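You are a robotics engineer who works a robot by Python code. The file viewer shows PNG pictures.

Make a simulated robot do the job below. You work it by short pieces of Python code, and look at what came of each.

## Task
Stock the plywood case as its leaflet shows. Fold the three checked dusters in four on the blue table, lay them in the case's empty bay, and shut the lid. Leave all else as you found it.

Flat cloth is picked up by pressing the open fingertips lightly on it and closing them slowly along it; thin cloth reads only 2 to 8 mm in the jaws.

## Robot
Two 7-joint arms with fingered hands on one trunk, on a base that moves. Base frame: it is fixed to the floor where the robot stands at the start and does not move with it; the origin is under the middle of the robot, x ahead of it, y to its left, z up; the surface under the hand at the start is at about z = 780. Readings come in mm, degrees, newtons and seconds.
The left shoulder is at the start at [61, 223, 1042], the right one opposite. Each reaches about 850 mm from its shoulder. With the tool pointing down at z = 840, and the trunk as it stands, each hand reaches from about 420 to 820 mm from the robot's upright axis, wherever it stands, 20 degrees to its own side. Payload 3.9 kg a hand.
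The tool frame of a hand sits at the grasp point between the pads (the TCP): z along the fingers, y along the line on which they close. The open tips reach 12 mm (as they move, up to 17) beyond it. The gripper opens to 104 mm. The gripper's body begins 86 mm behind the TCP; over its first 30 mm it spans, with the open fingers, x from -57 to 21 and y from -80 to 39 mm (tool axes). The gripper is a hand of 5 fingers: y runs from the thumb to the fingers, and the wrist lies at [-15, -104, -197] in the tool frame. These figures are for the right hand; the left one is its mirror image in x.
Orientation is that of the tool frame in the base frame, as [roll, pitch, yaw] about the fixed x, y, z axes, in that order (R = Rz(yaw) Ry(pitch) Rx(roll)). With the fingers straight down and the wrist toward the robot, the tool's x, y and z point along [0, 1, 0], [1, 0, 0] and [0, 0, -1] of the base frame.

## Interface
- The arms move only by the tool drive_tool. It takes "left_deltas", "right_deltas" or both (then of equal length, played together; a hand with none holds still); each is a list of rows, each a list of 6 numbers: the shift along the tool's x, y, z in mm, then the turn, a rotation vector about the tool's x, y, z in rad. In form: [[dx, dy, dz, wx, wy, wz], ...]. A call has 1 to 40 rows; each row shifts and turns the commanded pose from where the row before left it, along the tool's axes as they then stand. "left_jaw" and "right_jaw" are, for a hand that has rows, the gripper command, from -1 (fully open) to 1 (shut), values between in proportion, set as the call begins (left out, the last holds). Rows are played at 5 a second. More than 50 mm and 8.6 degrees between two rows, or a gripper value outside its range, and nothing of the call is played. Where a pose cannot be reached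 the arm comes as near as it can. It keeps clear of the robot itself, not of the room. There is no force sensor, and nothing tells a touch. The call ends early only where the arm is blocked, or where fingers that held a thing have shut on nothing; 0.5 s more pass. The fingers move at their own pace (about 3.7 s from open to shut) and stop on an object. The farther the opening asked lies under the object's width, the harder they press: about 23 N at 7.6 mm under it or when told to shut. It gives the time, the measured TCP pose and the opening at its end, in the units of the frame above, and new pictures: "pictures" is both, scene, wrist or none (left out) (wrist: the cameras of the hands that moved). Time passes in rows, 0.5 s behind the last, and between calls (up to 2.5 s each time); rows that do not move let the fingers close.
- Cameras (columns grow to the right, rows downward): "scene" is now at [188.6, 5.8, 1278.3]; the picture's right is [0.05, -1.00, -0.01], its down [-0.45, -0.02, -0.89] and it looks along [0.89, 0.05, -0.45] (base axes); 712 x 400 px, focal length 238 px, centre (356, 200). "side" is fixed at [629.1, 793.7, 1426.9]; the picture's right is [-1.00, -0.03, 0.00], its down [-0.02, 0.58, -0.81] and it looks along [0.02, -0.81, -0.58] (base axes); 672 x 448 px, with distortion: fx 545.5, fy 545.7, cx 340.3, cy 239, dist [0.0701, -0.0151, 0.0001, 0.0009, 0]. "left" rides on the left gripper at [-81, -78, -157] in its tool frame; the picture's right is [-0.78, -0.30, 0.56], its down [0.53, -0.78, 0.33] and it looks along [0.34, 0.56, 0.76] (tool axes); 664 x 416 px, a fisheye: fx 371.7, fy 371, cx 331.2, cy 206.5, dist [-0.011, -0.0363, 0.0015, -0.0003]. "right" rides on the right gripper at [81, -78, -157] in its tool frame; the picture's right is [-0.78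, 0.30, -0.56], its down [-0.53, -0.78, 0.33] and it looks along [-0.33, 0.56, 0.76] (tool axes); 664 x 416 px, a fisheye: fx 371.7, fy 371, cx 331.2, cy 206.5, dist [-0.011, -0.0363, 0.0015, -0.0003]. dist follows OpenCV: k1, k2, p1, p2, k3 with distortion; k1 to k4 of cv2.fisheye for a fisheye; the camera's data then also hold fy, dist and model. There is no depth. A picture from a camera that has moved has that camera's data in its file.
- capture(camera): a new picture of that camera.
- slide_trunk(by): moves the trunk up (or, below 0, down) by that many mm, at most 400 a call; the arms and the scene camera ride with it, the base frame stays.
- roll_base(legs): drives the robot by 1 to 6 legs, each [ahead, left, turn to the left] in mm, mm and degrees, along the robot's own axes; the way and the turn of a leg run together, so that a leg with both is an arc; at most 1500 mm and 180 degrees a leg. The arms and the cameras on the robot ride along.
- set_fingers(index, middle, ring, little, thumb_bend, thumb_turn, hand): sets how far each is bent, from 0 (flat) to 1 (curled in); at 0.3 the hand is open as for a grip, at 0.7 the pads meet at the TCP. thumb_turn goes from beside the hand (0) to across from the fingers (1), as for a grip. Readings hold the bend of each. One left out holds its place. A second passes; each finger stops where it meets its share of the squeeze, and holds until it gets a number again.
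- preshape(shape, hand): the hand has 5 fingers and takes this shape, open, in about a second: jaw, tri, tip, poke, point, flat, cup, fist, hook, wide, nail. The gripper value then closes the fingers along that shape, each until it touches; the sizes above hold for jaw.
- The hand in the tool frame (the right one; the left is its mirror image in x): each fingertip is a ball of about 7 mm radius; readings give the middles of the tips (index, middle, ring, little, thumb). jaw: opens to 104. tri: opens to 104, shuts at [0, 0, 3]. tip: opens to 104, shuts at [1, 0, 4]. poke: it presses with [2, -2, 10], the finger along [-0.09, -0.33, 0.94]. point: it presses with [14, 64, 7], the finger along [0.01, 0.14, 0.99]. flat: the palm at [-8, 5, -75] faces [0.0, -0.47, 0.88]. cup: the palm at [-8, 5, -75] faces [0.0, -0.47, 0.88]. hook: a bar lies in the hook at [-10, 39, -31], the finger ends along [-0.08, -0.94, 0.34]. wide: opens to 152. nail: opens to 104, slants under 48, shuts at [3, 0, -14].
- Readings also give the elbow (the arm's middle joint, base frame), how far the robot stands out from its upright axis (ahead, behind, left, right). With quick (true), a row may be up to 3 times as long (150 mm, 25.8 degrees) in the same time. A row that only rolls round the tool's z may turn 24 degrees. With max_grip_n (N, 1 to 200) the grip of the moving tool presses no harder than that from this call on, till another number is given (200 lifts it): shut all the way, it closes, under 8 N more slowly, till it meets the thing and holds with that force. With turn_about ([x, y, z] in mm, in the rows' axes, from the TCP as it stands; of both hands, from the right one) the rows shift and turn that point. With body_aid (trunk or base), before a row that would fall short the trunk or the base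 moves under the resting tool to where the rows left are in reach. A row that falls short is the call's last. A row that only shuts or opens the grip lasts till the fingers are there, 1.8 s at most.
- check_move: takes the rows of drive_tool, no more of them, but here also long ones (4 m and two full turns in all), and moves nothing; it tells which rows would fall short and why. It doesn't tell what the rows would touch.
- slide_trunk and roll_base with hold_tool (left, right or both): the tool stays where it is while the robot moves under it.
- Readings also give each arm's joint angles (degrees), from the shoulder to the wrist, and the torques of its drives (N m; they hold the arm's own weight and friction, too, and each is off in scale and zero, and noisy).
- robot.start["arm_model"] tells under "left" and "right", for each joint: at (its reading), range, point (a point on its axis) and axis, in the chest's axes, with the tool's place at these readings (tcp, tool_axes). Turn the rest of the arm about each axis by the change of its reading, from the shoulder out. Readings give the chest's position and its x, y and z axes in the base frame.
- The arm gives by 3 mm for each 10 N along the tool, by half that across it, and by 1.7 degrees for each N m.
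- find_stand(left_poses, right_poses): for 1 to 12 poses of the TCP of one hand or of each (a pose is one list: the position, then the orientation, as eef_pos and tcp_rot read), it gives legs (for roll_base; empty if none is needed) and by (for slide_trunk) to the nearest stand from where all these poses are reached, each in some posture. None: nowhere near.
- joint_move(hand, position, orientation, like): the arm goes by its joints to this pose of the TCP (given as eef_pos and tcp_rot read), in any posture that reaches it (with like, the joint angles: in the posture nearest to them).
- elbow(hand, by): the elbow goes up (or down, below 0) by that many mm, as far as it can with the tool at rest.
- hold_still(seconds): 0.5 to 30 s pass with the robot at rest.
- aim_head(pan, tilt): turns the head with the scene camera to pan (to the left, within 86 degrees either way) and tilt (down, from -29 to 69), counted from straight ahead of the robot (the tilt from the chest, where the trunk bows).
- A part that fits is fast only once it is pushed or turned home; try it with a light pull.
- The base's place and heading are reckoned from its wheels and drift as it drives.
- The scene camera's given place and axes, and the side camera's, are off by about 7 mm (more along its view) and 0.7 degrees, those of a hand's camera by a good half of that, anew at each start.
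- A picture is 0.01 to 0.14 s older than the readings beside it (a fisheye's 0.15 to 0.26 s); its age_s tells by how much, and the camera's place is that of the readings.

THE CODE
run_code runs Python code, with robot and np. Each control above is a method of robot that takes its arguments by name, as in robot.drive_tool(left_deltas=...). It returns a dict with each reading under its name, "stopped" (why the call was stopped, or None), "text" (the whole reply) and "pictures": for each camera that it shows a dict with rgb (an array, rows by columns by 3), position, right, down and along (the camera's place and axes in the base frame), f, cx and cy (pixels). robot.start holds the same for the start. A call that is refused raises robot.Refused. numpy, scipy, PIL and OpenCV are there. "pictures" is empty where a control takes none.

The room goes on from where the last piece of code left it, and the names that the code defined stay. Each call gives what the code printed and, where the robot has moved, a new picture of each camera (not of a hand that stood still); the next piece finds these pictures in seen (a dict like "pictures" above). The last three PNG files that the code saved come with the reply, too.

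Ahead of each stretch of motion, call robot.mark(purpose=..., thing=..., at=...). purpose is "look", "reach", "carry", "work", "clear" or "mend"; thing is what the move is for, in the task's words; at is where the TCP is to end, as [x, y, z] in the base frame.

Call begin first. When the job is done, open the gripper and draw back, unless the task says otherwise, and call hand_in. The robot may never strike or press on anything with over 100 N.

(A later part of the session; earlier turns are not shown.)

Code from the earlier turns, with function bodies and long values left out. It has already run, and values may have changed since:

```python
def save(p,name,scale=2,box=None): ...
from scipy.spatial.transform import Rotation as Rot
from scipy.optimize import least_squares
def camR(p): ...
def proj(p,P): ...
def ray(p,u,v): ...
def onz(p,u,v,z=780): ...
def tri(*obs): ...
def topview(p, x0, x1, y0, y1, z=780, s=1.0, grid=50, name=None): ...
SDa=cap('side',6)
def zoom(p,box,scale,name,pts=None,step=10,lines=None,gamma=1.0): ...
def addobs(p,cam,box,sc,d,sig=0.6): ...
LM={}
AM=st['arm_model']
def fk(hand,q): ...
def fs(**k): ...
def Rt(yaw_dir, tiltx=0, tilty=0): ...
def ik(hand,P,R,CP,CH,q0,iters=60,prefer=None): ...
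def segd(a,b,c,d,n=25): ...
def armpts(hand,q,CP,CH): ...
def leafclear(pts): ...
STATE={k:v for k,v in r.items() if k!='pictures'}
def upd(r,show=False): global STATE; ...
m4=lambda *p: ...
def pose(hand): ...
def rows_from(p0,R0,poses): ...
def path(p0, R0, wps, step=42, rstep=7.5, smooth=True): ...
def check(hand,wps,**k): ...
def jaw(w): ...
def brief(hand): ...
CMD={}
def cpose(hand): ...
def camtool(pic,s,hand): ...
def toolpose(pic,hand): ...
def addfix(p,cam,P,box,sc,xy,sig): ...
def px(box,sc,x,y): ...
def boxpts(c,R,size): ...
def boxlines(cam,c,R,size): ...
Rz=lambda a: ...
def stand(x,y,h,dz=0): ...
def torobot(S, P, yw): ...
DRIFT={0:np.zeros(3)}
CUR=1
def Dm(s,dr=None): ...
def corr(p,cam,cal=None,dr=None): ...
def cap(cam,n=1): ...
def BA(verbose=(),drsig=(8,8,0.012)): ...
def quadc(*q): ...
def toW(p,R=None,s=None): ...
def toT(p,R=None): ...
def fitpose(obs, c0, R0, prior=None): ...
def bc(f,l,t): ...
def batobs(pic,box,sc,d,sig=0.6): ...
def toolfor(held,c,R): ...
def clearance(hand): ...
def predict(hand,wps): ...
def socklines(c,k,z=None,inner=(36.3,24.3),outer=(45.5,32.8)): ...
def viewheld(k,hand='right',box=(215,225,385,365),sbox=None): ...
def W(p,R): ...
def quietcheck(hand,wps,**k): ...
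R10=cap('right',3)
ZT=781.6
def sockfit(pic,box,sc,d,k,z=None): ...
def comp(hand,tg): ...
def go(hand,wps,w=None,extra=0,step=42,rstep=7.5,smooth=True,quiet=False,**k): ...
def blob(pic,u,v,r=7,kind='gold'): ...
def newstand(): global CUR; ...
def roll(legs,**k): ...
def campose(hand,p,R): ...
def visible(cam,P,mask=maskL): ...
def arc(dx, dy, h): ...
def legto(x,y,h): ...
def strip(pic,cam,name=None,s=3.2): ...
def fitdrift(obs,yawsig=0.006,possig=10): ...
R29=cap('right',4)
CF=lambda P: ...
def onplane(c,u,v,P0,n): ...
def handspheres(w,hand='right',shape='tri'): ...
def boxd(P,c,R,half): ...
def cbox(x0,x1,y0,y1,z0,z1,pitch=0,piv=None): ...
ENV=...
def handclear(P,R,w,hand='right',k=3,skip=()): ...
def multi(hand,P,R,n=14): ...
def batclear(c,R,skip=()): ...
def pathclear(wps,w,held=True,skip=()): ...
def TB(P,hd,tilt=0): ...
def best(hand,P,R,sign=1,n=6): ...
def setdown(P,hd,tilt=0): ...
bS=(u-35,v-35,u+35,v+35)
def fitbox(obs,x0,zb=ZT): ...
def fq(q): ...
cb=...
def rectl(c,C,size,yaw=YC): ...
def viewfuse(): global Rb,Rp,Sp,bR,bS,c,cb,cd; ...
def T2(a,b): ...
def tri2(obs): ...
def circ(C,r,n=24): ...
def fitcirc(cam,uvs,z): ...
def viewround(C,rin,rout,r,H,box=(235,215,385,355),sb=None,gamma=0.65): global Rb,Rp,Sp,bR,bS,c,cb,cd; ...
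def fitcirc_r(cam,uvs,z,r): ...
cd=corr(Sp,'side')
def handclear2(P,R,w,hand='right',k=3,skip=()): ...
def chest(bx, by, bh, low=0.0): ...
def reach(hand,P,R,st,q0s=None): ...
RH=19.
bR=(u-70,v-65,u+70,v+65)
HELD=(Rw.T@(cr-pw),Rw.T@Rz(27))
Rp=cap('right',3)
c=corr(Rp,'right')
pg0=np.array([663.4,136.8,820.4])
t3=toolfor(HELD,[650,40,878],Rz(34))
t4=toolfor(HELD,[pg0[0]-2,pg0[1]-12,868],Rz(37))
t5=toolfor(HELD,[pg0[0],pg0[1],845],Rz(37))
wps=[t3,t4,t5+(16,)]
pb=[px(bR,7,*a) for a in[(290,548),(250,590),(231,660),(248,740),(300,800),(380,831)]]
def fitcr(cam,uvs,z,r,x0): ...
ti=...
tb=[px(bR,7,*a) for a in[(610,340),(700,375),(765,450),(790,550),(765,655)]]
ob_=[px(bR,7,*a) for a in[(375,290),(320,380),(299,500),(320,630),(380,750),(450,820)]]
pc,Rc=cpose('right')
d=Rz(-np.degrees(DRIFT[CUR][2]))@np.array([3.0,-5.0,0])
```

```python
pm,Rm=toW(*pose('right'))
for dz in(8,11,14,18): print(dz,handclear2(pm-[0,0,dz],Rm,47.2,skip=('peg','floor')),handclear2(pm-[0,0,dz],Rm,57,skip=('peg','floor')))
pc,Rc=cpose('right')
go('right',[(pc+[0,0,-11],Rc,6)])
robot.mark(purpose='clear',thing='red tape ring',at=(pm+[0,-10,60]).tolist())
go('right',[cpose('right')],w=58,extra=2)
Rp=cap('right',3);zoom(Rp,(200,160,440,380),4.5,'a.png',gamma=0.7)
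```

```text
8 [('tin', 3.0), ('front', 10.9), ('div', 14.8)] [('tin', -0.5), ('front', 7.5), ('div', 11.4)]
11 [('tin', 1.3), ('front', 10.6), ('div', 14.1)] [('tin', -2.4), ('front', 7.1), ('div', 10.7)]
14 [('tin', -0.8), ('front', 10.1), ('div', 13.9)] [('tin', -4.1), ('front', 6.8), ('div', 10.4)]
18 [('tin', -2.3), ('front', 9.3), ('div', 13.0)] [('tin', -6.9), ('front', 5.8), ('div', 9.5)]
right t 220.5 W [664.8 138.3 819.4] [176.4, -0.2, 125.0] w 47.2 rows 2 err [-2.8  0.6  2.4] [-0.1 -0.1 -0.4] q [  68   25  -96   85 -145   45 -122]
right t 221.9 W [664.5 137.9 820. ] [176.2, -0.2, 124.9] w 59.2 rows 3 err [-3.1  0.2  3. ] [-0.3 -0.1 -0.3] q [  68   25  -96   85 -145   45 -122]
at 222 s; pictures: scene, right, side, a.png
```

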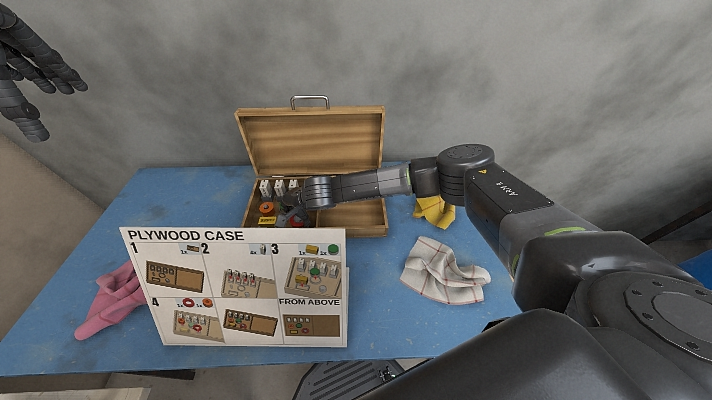

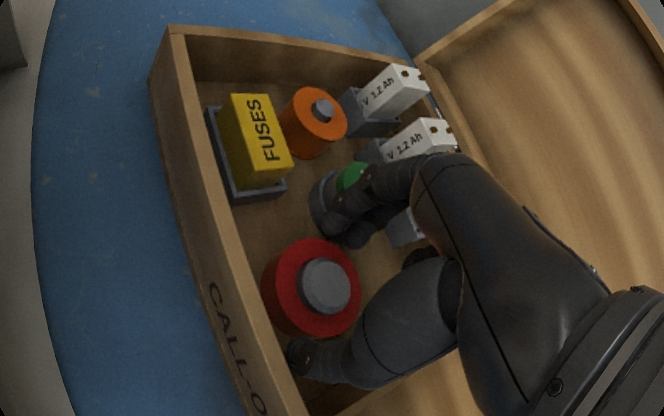

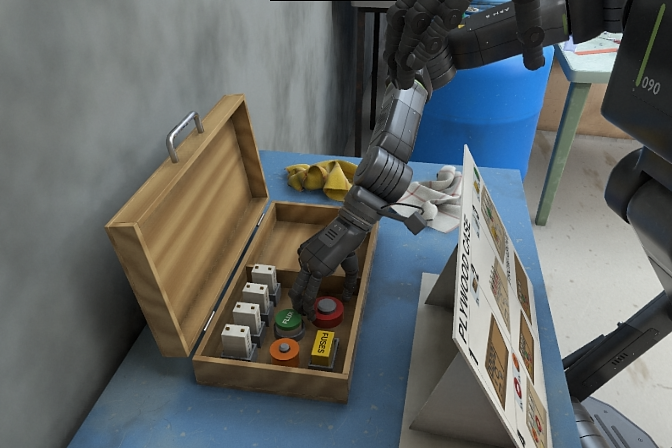

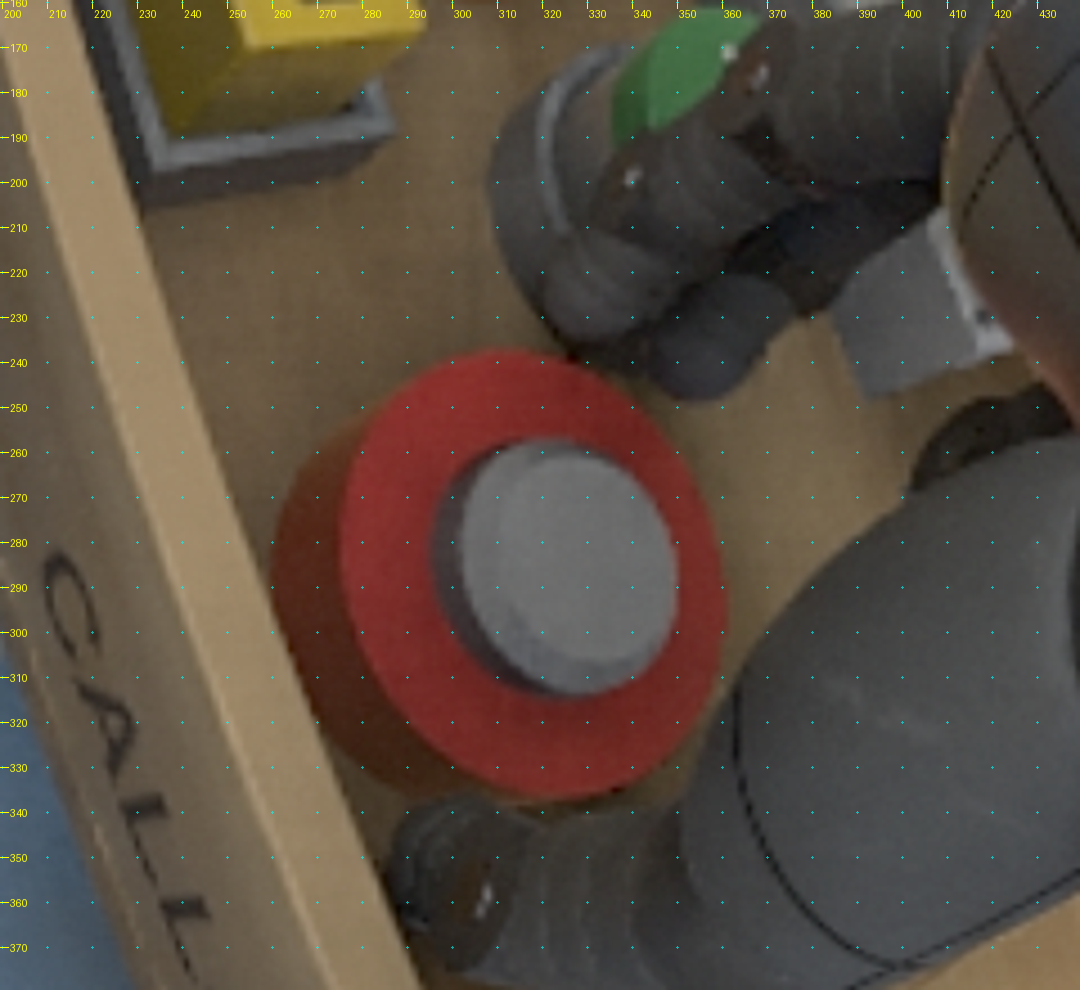

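```python
Sc=cap('scene',5);Sp=cap('side',5);cs=corr(Sc,'scene');cd=corr(Sp,'side')
zoom(Sc,(390,225,500,315),10,'a.png',gamma=1.2)
topview(cs,220,640,-470,40,z=ZT+2,s=2,grid=50,name='b.png')
zoom(SDa,(275,145,475,240),5.5,'c.png',gamma=1.1)
print({k:(np.round(v['position']),) for k,v in(('R10',R10),('R29',R29))})
```

```text
{'R10': (array([ 624., -300., 1006.]),), 'R29': (array([ 723., -361., 1095.]),)}
at 222 s; pictures: a.png, b.png, c.png
```

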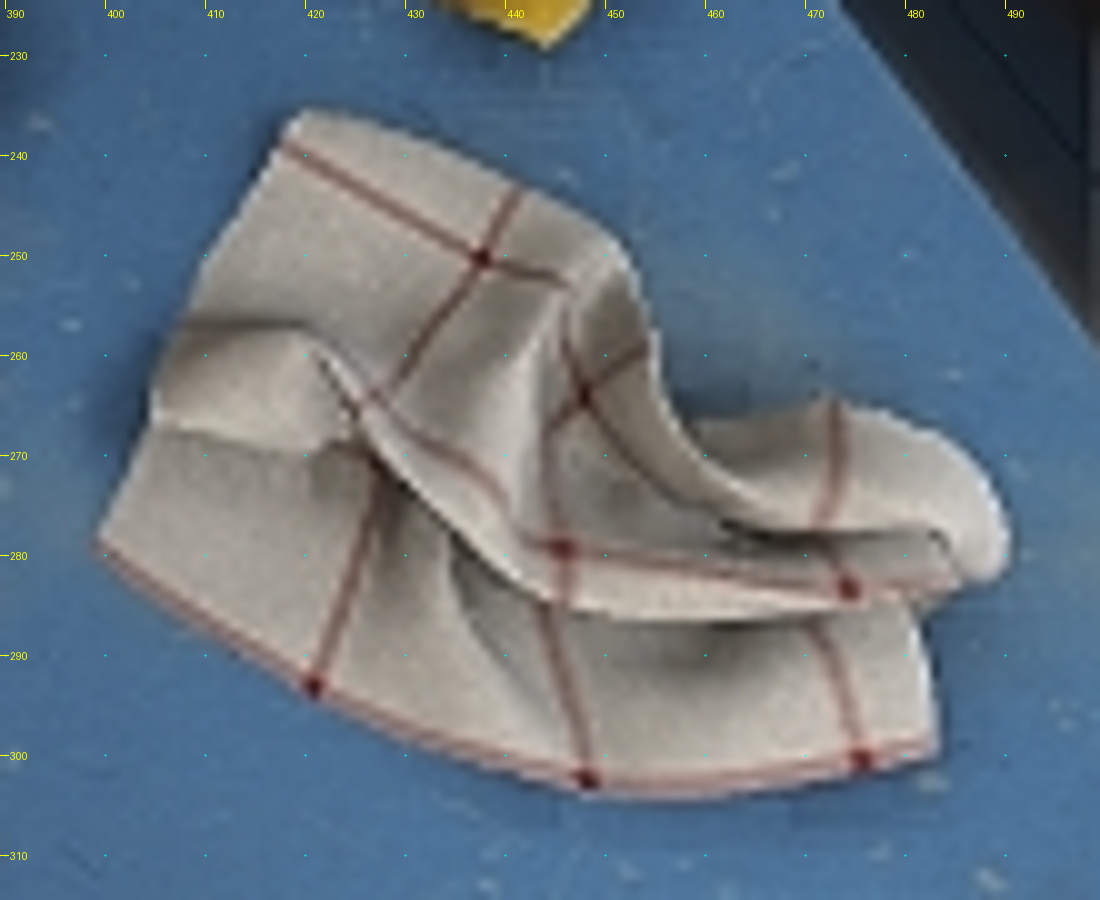

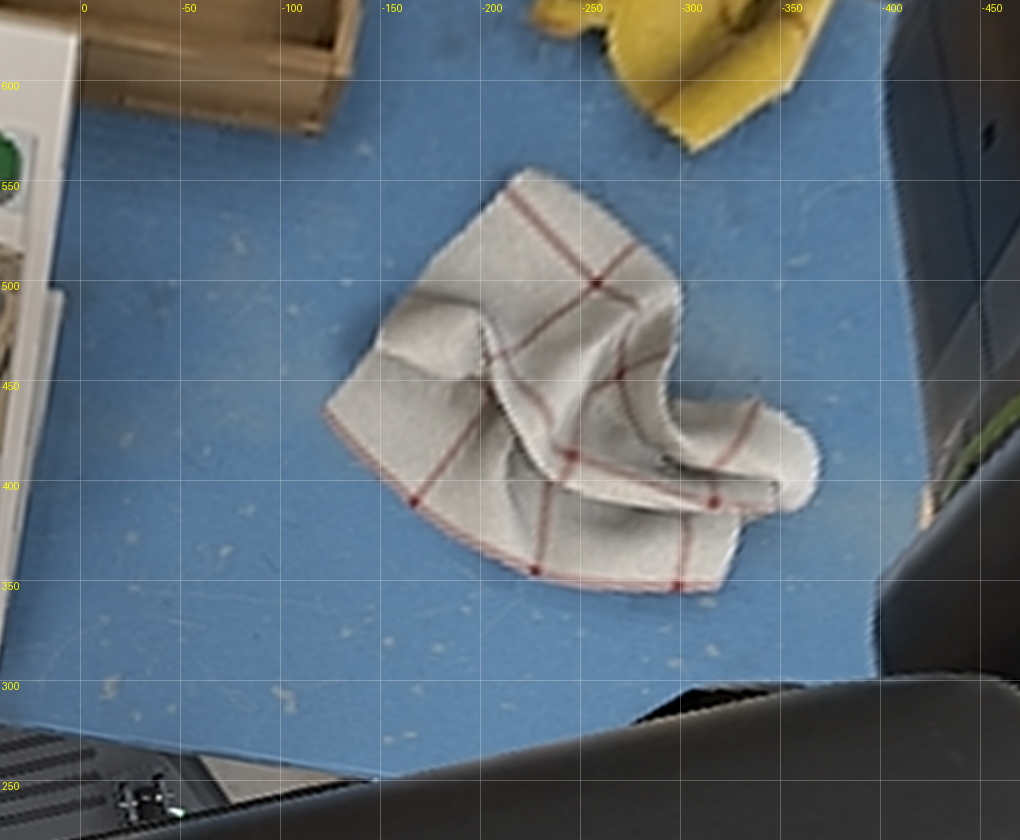

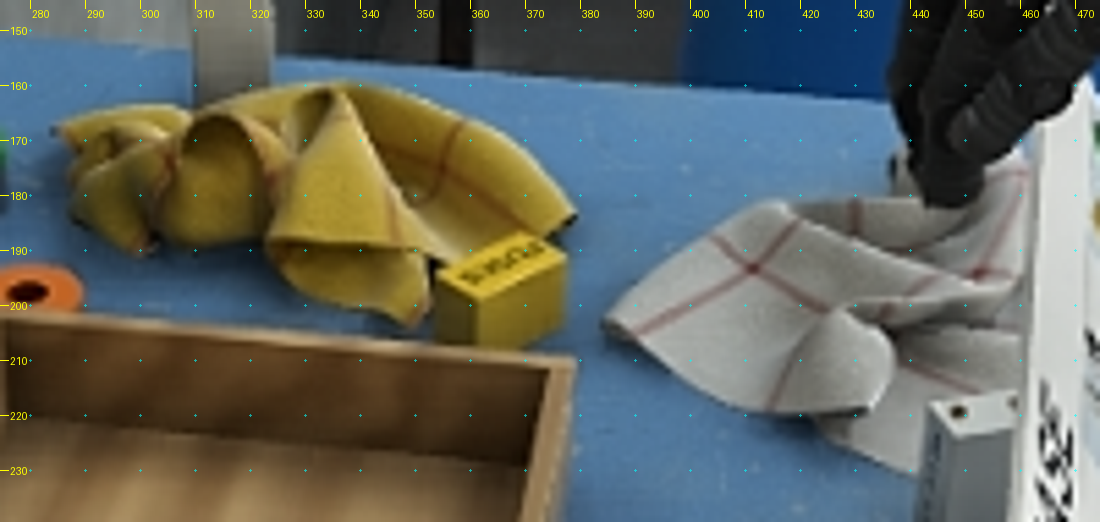

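```python
LM['lfRb']=np.array([305,45,782.]);LM['lfLb']=np.array([380,460,782.])
def leafd(pts,rad=(50,45,45)):
    # clearance of upper arm, forearm, wrist to the leaflet's face
    c0,Rl,hs=ENV['leaf'];out=[]
    for (i,j),r in zip(((1,3),(3,5),(5,6)),rad):
        S=np.linspace(pts[i],pts[j],12);out.append(boxd(S,c0,Rl,hs).min()-r)
    return round(min(out))
FS=[[44,62,-79,115,19,-57,76],[22,56,-51,115,19,-61,61],[60,30,-80,70,50,-50,30],[60,60,-110,100,80,-40,-30]]
def reachf(hand,P,R,st,seeds=FS):
    cp,ch=chest(*st);lim=np.array(AM[hand]['range']);out=[]
    for q0 in seeds:
        q,ok=ik(hand,P,R,cp,ch,q0,50)
        if ok: out.append((round(np.minimum(q-lim[:,0],lim[:,1]-q).min()),leafd(armpts(hand,q,cp,ch)),q.round().astype(int).tolist()))
    return max(out) if out else None
seqR=[((355,-312,793),10,0),((540,-385,1040),20,25),((310,-385,800),20,0),((520,-385,800),20,0),((470,-400,795),85,15),((470,-180,800),85,0)]
seqL=[((440,-135,793),-45,0),((540,-165,1040),-20,25),((310,-165,800),-20,0),((520,-165,800),-20,0)]
for st in[(-140,-270,0,0),(-110,-270,0,0),(-140,-270,0,.5),(-140,-270,0,1),(-110,-270,0,.5),(-180,-270,0,1)]:
    print(st)
    print('  R',[(lambda a:a and a[:2])(reachf('right',np.array(p,float),Rt(y,t),st)) for p,y,t in seqR])
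    print('  L',[(lambda a:a and a[:2])(reachf('left',np.array(p,float),Rt(y,t),st)) for p,y,t in seqL])
st=(-110,-270,0,.5)
for p,y,t in seqR: print(reachf('right',np.array(p,float),Rt(y,t),st))
for p,y,t in seqL: print(reachf('left',np.array(p,float),Rt(y,t),st))
```

```text
(-140, -270, 0, 0)
  R [(48, 333), None, (38, 425), (39, 398), None, None]
  L [(53, 36), None, (39, 160), (37, 74)]
(-110, -270, 0, 0)
  R [(46, 333), None, (33, 425), (45, 398), (33, 406), None]
  L [(58, 36), None, (33, 160), (43, 66)]
(-140, -270, 0, 0.5)
  R [(38, 333), None, (24, 425), (49, 398), (41, 406), (13, 232)]
  L [(61, 35), None, (25, 160), (47, 58)]
(-140, -270, 0, 1)
  R [(28, 333), None, (14, 425), (54, 398), (41, 406), (25, 232)]
  L [(50, 31), None, (15, 160), (53, 45)]
(-110, -270, 0, 0.5)
  R [(32, 333), (20, 406), (18, 425), (53, 398), (48, 406), (24, 232)]
  L [(53, 33), (17, 182), (19, 160), (52, 50)]
(-180, -270, 0, 1)
  R [(35, 333), None, (23, 425), (48, 398), (38, 406), (8, 232)]
  L [(60, 34), None, (23, 160), (47, 57)]
(32, 333, [67, 30, -84, 112, 29, -79, 74])
(20, 406, [108, 2, -89, 22, 93, -90, 0])
(18, 425, [67, 49, -86, 126, 32, -68, 65])
(53, 398, [81, 30, -91, 77, 57, -48, 38])
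(48, 406, [84, 25, -92, 60, 102, -66, -55])
(24, 232, [79, 1, -83, 43, 103, -57, -53])
(53, 33, [80, 43, -93, 91, 73, -40, 8])
(17, 182, [108, 0, -89, 19, 93, -90, 0])
(19, 160, [67, 46, -86, 125, 31, -70, 66])
(52, 50, [81, 29, -91, 76, 56, -48, 39])
at 222 s; pictures: none, as the robot has not moved
```

```python
pw,Rw=toW(*pose('right'))
wps=[W(pw+[-1,-1,30],Rw)+(16,),W(pw+[2,-12,75],Rw),W(np.array([675,-20,915.]),Rt(30)),W(np.array([660,-85,925.]),Rt(28))]
print(pathclear(wps,59,held=False,skip=('peg',)),quietcheck('right',wps))
go('right',wps,extra=1)
Sp=cap('side',3);zoom(Sp,(190,240,370,400),5.5,'a.png',gamma=0.8,step=0)
bx,by,bh=STATE['robot x, y, heading'];print(toW(np.array([bx,by,0])),bh+np.degrees(DRIFT[CUR][2]),legto(-130,-270,0))
```

```text
((9.8, 'front'), None) every row is in reach
right t 224.4 W [658.8 -85.2 926.5] [179.7, -0.1, 116.0] w 59.0 rows 10 err [-1.2 -0.2  1.5] [-0.3  0.1 -0.4] q [  79   62  -94  111 -127   50 -134]
[135.32955384  49.68953097   0.        ] 12.186453036316795 [-298.3265162232412, -290.2664622709747, -12.186453036316806]
at 224 s; pictures: scene, right, side, a.png
```

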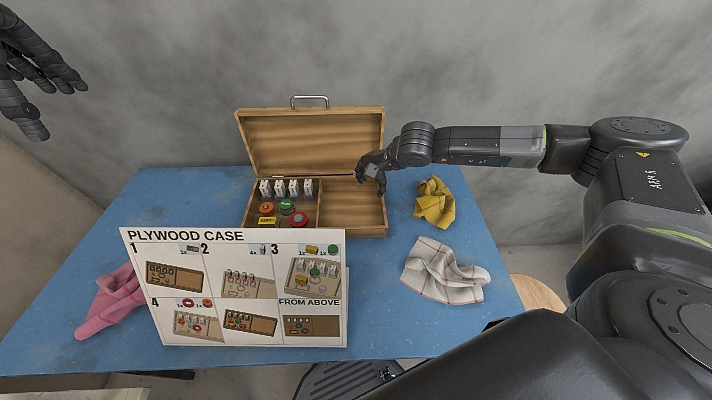

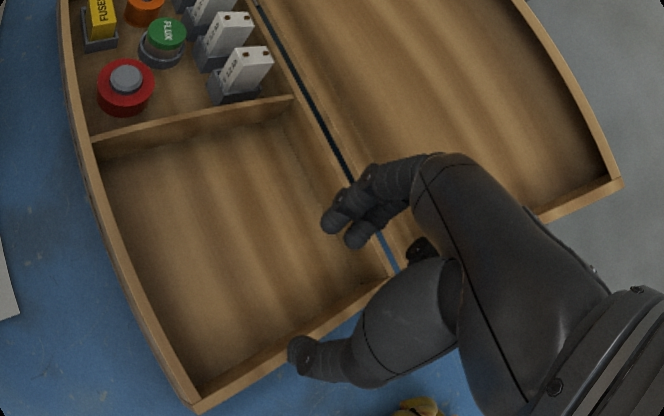

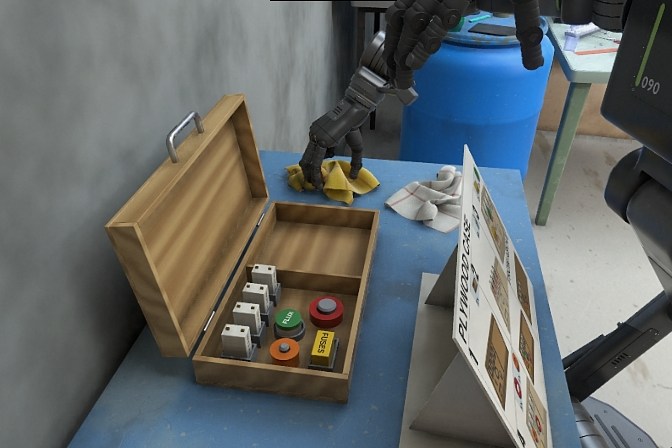

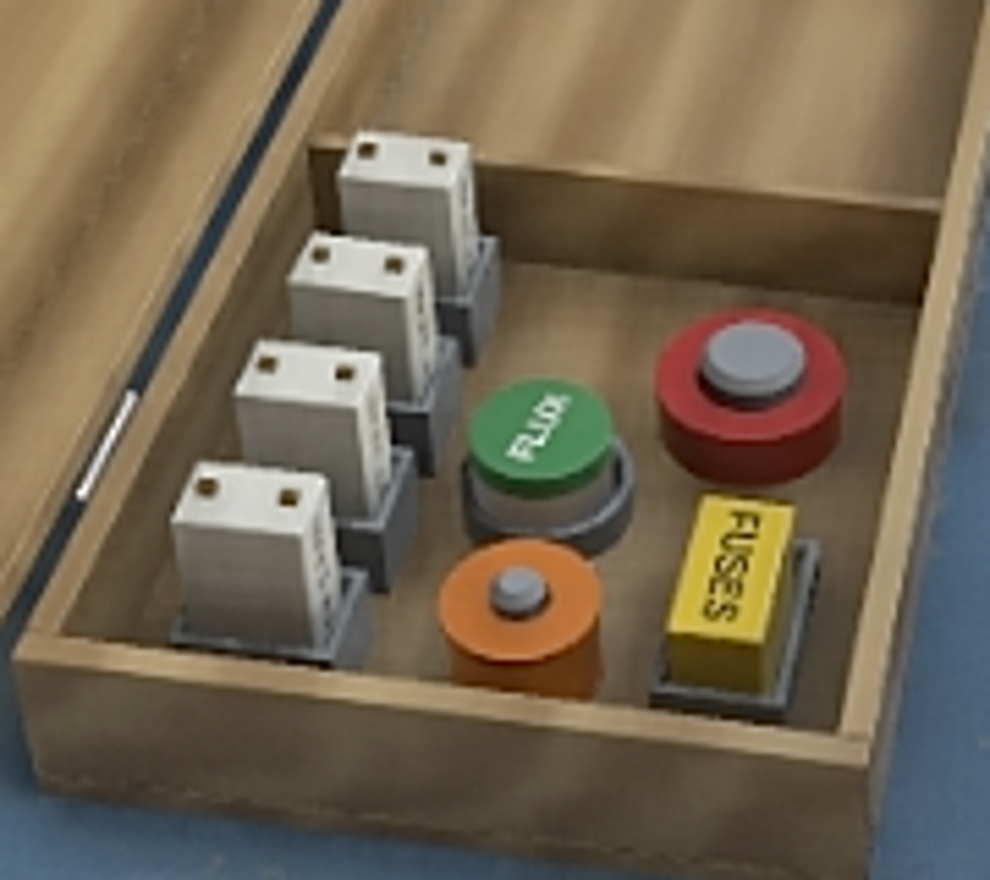

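```python
robot.mark(purpose='reach',thing='white duster',at=[355,-312,793])
r=roll([legto(-130,-270,0)])
upd(robot.slide_trunk(by=-90));CMD.clear()
r=upd(robot.aim_head(pan=0,tilt=42))
print(STATE['chest position'],STATE['chest axes'],STATE['right_eef_pos'],STATE['left_eef_pos'],STATE['right_joint angles'],STATE['left_joint angles'])
Sc=cap('scene',3);cs=corr(Sc,'scene')
K=['FRt','BRt','lidR','lidL','lfR','lfL','lfB','tFR','FRb']
zoom(Sc,(170,40,470,290),3.6,'a.png',pts=proj(cs,np.array([LM[k] for k in K])),step=20)
```

```text
base [-133.1, -273.9, -2.5] t 227.7 R [339.9, -538.2, 926.7] L [328.6, -98.5, 1272.6]
[-141.1, -274.4, 1130.5] [[0.9961, -0.0409, -0.0785], [0.0411, 0.9992, 0.0004], [0.0784, -0.0037, 0.9969]] [339.8, -538.5, 836.7] [328.4, -98.9, 1183.2] [63.5, 62.9, -70.1, 114.9, -128.8, 58.6, -139.4] [102.6, 40.6, -49.1, 107.0, 74.0, -115.4, 55.1]
at 231 s; pictures: scene, right, left, side, a.png
```

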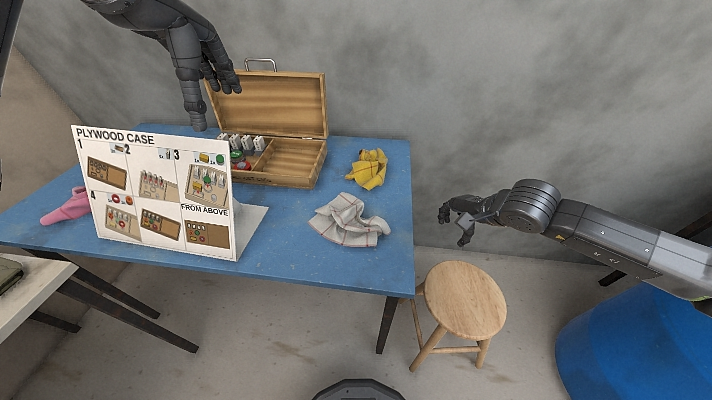

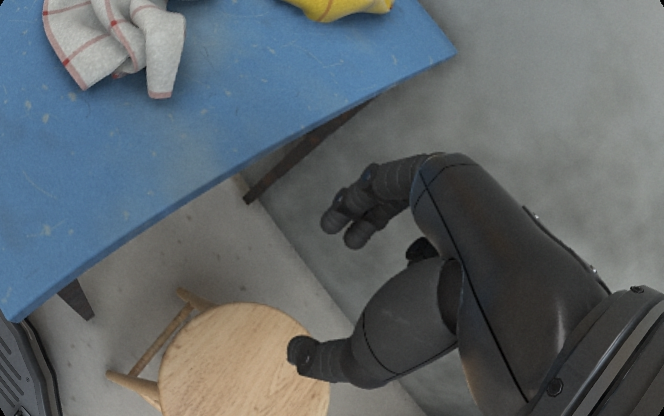

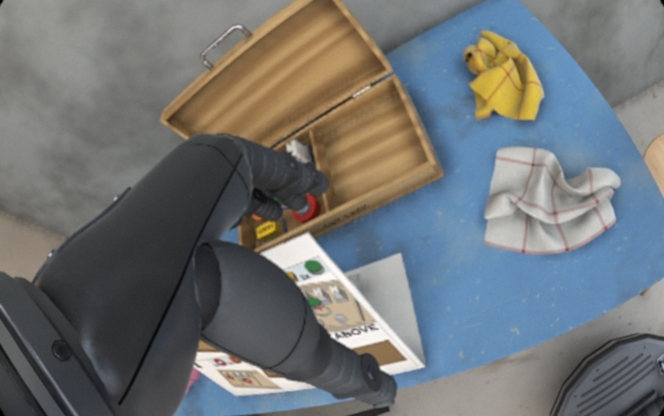

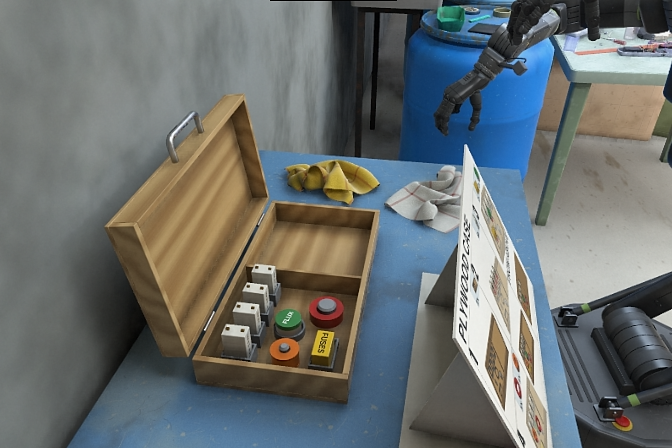

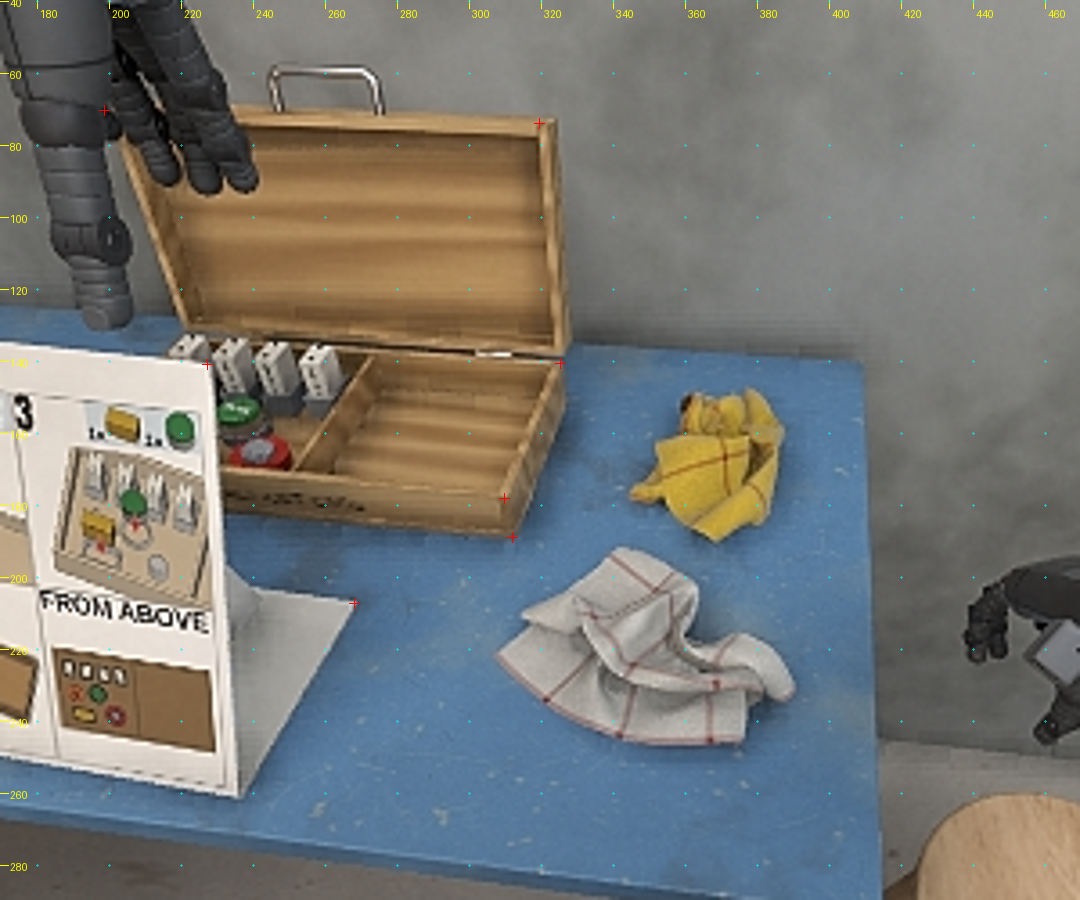

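```python
Lp=cap('left',3);Rp=cap('right',3);cl=corr(Lp,'left');c=corr(Rp,'right');LB0,RB0,SB0=Lp,Rp,Sc
zoom(Lp,(450,20,640,265),4.2,'a.png',pts=proj(cl,np.array([LM[k] for k in K])))
zoom(Rp,(30,0,210,110),6,'b.png')
cp=np.array(STATE['chest position']);ch=np.array(STATE['chest axes']).T
Ph=np.array([350,-318,900.]);Rh=Rt(10)
sols=multi('right',Ph,Rh,14);print(sols)
q0=np.array(STATE['right_joint angles'])
for q1 in [np.array(ik('right',*W(Ph,Rh),cp,ch,s)[0]) for s in([67,50,-84,112,29,-79,74],)]:
    print(q1.round())
    for t in np.linspace(0,1,9):
        p,R,pts,_=fk('right',q0+(q1-q0)*t);p=toW(ch@p+cp);R=Dm(CUR)[0]@ch@R
        print(t,p.round(),R[:,2].round(2),handclear(p,R,59,k=1))
```

```text
[(25, [73, 30, -71, 115, -139, 90, -114]), (24, [72, 29, -71, 115, 41, -91, 65]), (15, [59, 23, -54, 115, 32, -100, 53])]
[ 78.  31. -77. 115.  44. -87.  69.]
0.0 [ 358. -514.  838.] [ 0.  0. -1.] [('table', 93.3)]
0.125 [ 339. -375.  898.] [-0.16  0.69 -0.71] [('table', 94.7)]
0.25 [ 338. -297. 1003.] [-0.15  0.99 -0.02] [('table', 159.7)]
0.375 [ 371. -283. 1096.] [0.17 0.8  0.58] [('table', 215.6)]
0.5 [ 424. -306. 1130.] [0.65 0.35 0.68] [('table', 220.4)]
0.625 [ 467. -328. 1097.] [ 0.97 -0.02  0.24] [('table', 174.7)]
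0.75 [ 470. -332. 1026.] [ 0.9  -0.15 -0.4 ] [('table', 186.4)]
0.875 [ 427. -324.  951.] [ 0.5  -0.1  -0.86] [('table', 145.5)]
1.0 [ 350. -318.  900.] [ 0.  0. -1.] [('table', 106.9)]
at 231 s; pictures: a.png, b.png
```

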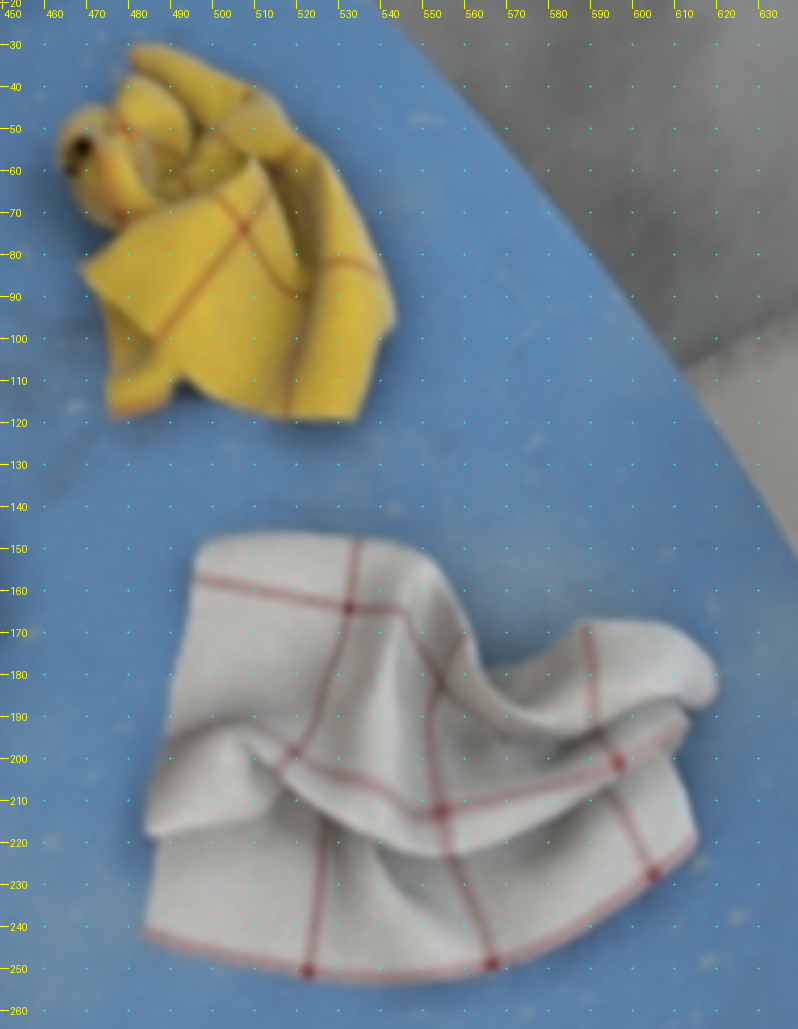

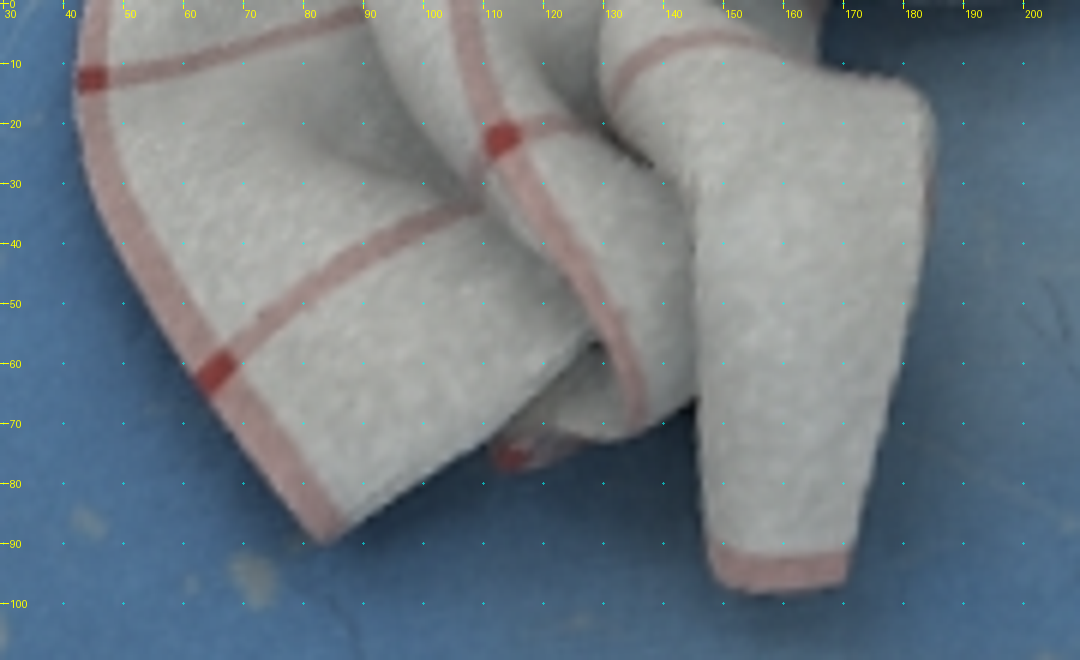

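```python
Sp=cap('side',3);cd=corr(Sp,'side');SDB0=Sp
zoom(Sp,(380,160,470,240),11,'a.png',gamma=1.1)
zoom(Sc,(300,185,400,255),11,'b.png',gamma=1.1)
bl=(450,20)
print('A',tri((cl,*px(bl,4.2,144,930)),(cs,*px((170,40),3.6,497,657))),onz(cl,*px(bl,4.2,144,930),ZT+2),onz(cs,*px((170,40),3.6,497,657),ZT+2))
for n,a,b_ in[('d1',(308,972),(546,701)),('d2',(492,963),(622,737)),('d3',(654,874),(711,740))]:
    print(n,tri((cl,*px(bl,4.2,*a)),(cs,*px((170,40),3.6,*b_))))
print(tri((cl,*px(bl,4.2,492,963)),(c,*px((30,0),6,92,80))),tri((cl,*px(bl,4.2,654,874)),(c,*px((30,0),6,216,372))))
Rhs=np.array([[0,1,0],[0,0,1],[1,0,0.]])
def Rside(roll=90,yaw=0,tx=0): return Rz(yaw)@Rot.from_euler('x',roll,degrees=True).as_matrix()@Rt(0,tx)
print(Rside().round(1))
for roll in(60,90):
  for yaw in(0,-25): print(roll,yaw,multi('right',np.array([390,-310,900.]),Rside(roll,yaw),12))
```

```text
A (array([ 437.5, -124.2,  778.2]), [[-0.2, 0.4], [0.2, -0.1]]) [ 436.07923486 -125.119369    783.6       ] [ 432.82991727 -125.08308406  783.6       ]
d1 (array([ 389.4, -169.6,  782.8]), [[-0.2, 0.2], [0.1, -0.1]])
d2 (array([ 354.7, -229.8,  783.9]), [[0.1, -0.1], [-0.1, 0.0]])
d3 (array([ 344.3, -296.4,  795.1]), [[-0.0, 0.1], [0.0, -0.0]])
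(array([ 354.4, -229.3,  786.9]), [[-0.1, -0.2], [-0.3, 0.2]]) (array([ 344.8, -296.8,  794.4]), [[-0.1, -0.3], [-0.5, 0.3]])
[[ 0.  1.  0.]
 [ 0. -0.  1.]
 [ 1. -0. -0.]]
60 0 [(37, [62, 49, -75, 107, 49, -21, 91]), (37, [50, 46, -59, 107, -125, 29, -103]), (37, [48, 45, -56, 107, 56, -30, 75])]
60 -25 [(24, [50, 43, -66, 120, 6, -53, 130]), (24, [42, 40, -57, 120, 7, -54, 122]), (24, [28, 28, -37, 120, 10, -57, 100])]
90 0 [(48, [59, 48, -86, 96, 61, 19, 92]), (28, [82, 44, -119, 96, 86, 36, 81]), (9, [18, -12, 15, 96, -111, 70, -163])]
90 -25 [(34, [44, 44, -74, 110, 129, 37, 13]), (34, [10, 19, -26, 110, 9, -16, 101]), (34, [8, 15, -21, 110, 22, -18, 84])]
at 231 s; pictures: a.png, b.png
```

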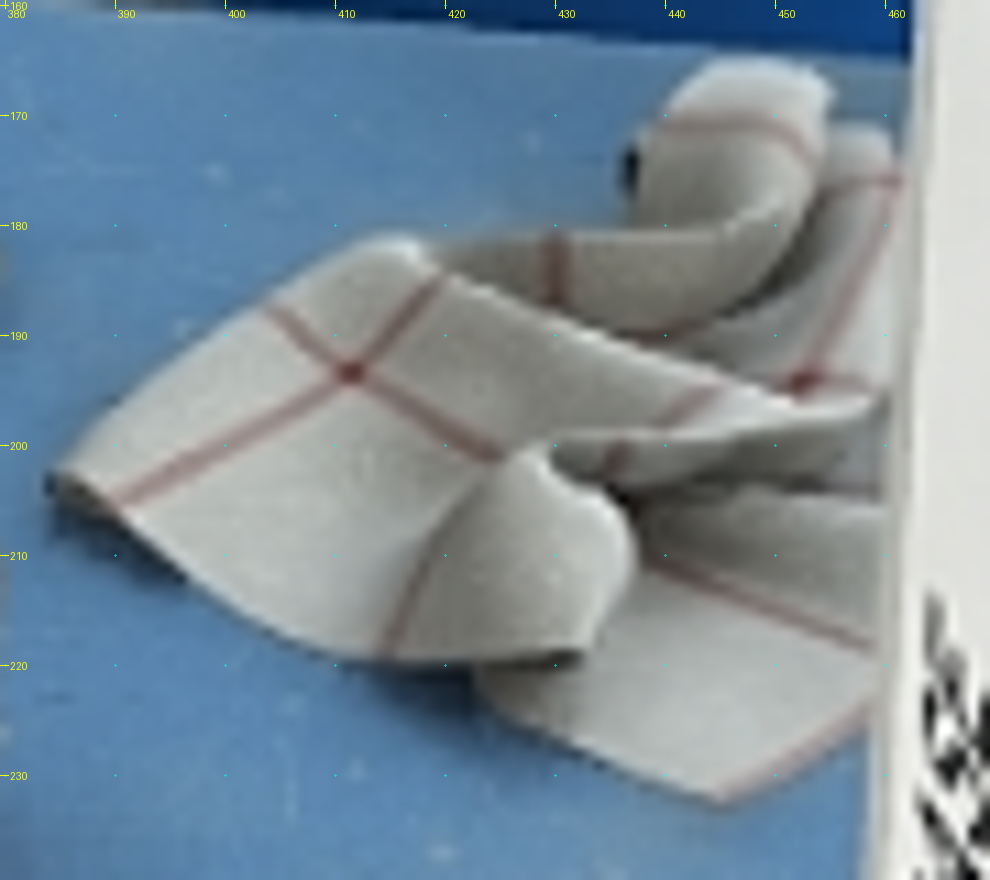

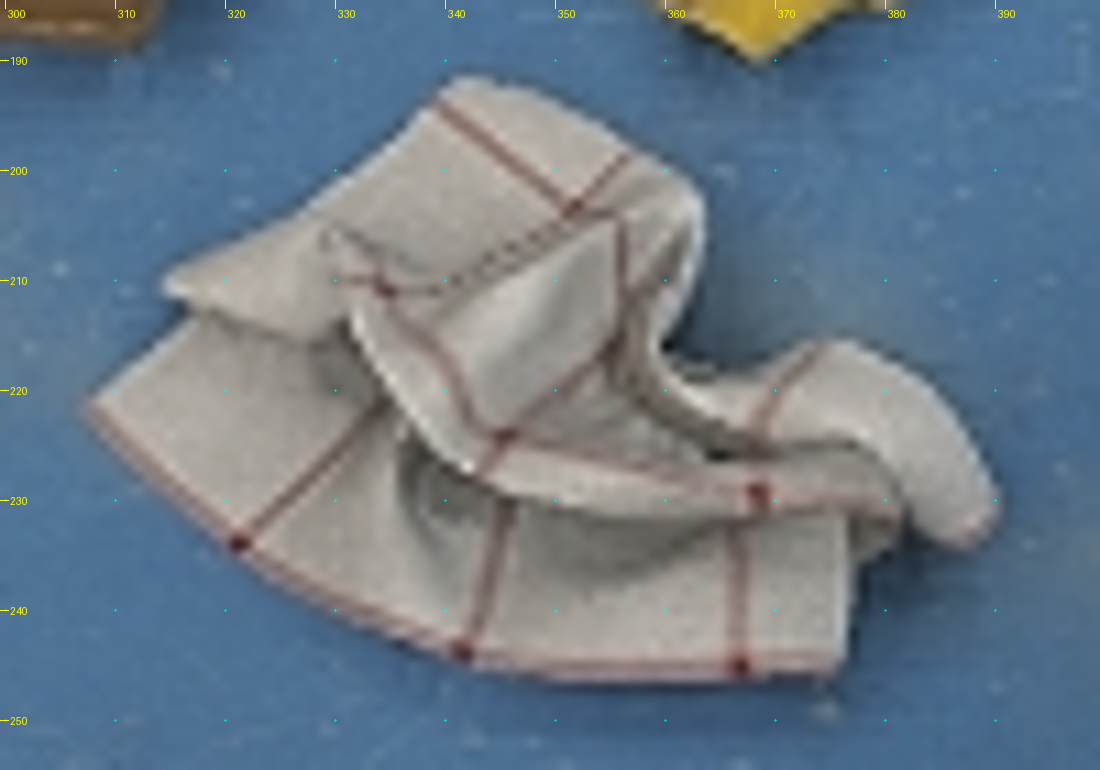

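```python
def go2(wl,wr,wL=None,wR=None,extra=0,step=42,rstep=7.5,smooth=True,**k):
    from scipy.spatial.transform import Slerp
    H={'left':wl,'right':wr};P={};RS={};costs=[]
    for h,w in H.items():
        p0,R0=cpose(h);P[h]=[p0];RS[h]=[R0];cc=[]
        for x in w:
            p=np.array(x[0],float);R=RS[h][-1] if x[1] is None else x[1];s=x[2] if len(x)>2 else step
            cc.append(max(np.linalg.norm(p-P[h][-1])/s,np.degrees(Rot.from_matrix(RS[h][-1].T@R).magnitude())/rstep,1e-3));P[h].append(p);RS[h].append(R)
        costs.append(cc)
    cost=np.concatenate([[0],np.cumsum(np.max(costs,0))]);n=max(1,int(np.ceil(cost[-1])));t=np.linspace(0,cost[-1],n+1);a={};end={}
    for h in H:
        RR=Slerp(cost,Rot.from_matrix(np.array(RS[h])))(np.clip(t,0,cost[-1])).as_matrix()
        PP=np.stack([np.interp(t,cost,np.array(P[h])[:,i]) for i in range(3)],1)
        if smooth and n>3: Q=PP.copy();Q[1:-1]=0.25*PP[:-2]+0.5*PP[1:-1]+0.25*PP[2:];PP=Q
        ps=list(zip(PP[1:],RR[1:]));a[h+'_deltas']=rows_from(P[h][0],RS[h][0],ps)+[[0.]*6]*extra;end[h]=ps[-1]
    if k.pop('check',False): return robot.check_move(**a)['text'].split('\n')[0][:400]
    if wL is not None: a['left_jaw']=jaw(wL)
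    if wR is not None: a['right_jaw']=jaw(wR)
    r=upd(robot.drive_tool(**a,**k))
    for h in H:
        p,R=pose(h);e=p-end[h][0]
        if r.get('stopped') or np.linalg.norm(e)>15: CMD.pop(h,None);print('!!',[l for l in r['text'].split('\n') if not l.startswith(('left_','right_'))][:3])
        else: CMD[h]=end[h]
        print(h,'t',STATE['clock'],'W',toW(p).round(1),'w',STATE[h+'_grip_width'],'rows',n+extra,'err',e.round(1),np.degrees(Rot.from_matrix(end[h][1].T@R).as_rotvec()).round(1),'q',np.round(STATE[h+'_joint angles']).astype(int))
    return r
def armclear(hand):
    cp=np.array(STATE['chest position']);ch=np.array(STATE['chest axes']).T
    return leafd(np.array([toW(p) for p in armpts(hand,STATE[hand+'_joint angles'],cp,ch)]))
def predict2(hand,wps):
    cp=np.array(STATE['chest position']);ch=np.array(STATE['chest axes']).T;q=STATE[hand+'_joint angles'];out=[];lim=np.array(AM[hand]['range'])
    for p,R in path(*cpose(hand),wps):
        q,ok=ik(hand,p,R,cp,ch,q);pts=np.array([toW(x) for x in armpts(hand,q,cp,ch)]);out.append((ok,leafd(pts),np.minimum(q-lim[:,0],lim[:,1]-q).min(),handclear(*toW(p,R),30,hand=hand,k=1,skip=('table','yellow'))[0]))
    print(hand,'ok',all(o[0] for o in out),'arm-leaf',min(o[1] for o in out),'margin',round(min(o[2] for o in out)),'hand',min((o[3] for o in out),key=lambda a:a[1]),'q',q.round(0))
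def U(a): return np.array([np.cos(np.radians(a)),np.sin(np.radians(a)),0])
A=np.array([436.5,-124.5,ZT]);RA=Rt(-46)
PA=A+22*U(-136)+14*U(-46)+[0,0,11.5]
wps=[W(np.array([385,-140,1020.]),Rt(-25,8)),W(PA+[-5,0,110],RA),W(PA+[0,0,45],RA)+(30,)]
predict2('left',wps);qc=quietcheck('left',wps);print(qc)
if 'every' in qc:
    robot.mark(purpose='reach',thing='white duster',at=PA.tolist())
    go('left',wps,w=32,extra=3)
    print(armclear('left'),STATE['left_fingertips'])
    Lp=cap('left',3);cl=corr(Lp,'left');zoom(Lp,(280,150,540,380),4.3,'a.png',pts=proj(cl,np.array([A+[0,0,2],PA-[0,0,11]])),gamma=0.9)
```

```text
left ok True arm-leaf 60 margin 5 hand ('leaf', 57.5) q [ 63.  37. -60.  90.  66. -62.  -1.]
every row is in reach
left t 234.0 W [ 429.4 -149.1  838.2] [-179.9, -0.2, 41.7] w 31.4 rows 13 err [-1.   0.8  0.1] [ 0.1  0.2 -0.1] q [ 69  39 -69  91  69 -57   2]
62 [[-5.7, 23.0, 3.9], [11.2, 22.9, 4.3], [26.6, 24.6, 0.1], [43.4, 25.9, -11.8], [0.0, -23.4, 3.7]]
at 234 s; pictures: scene, left, side, a.png
```

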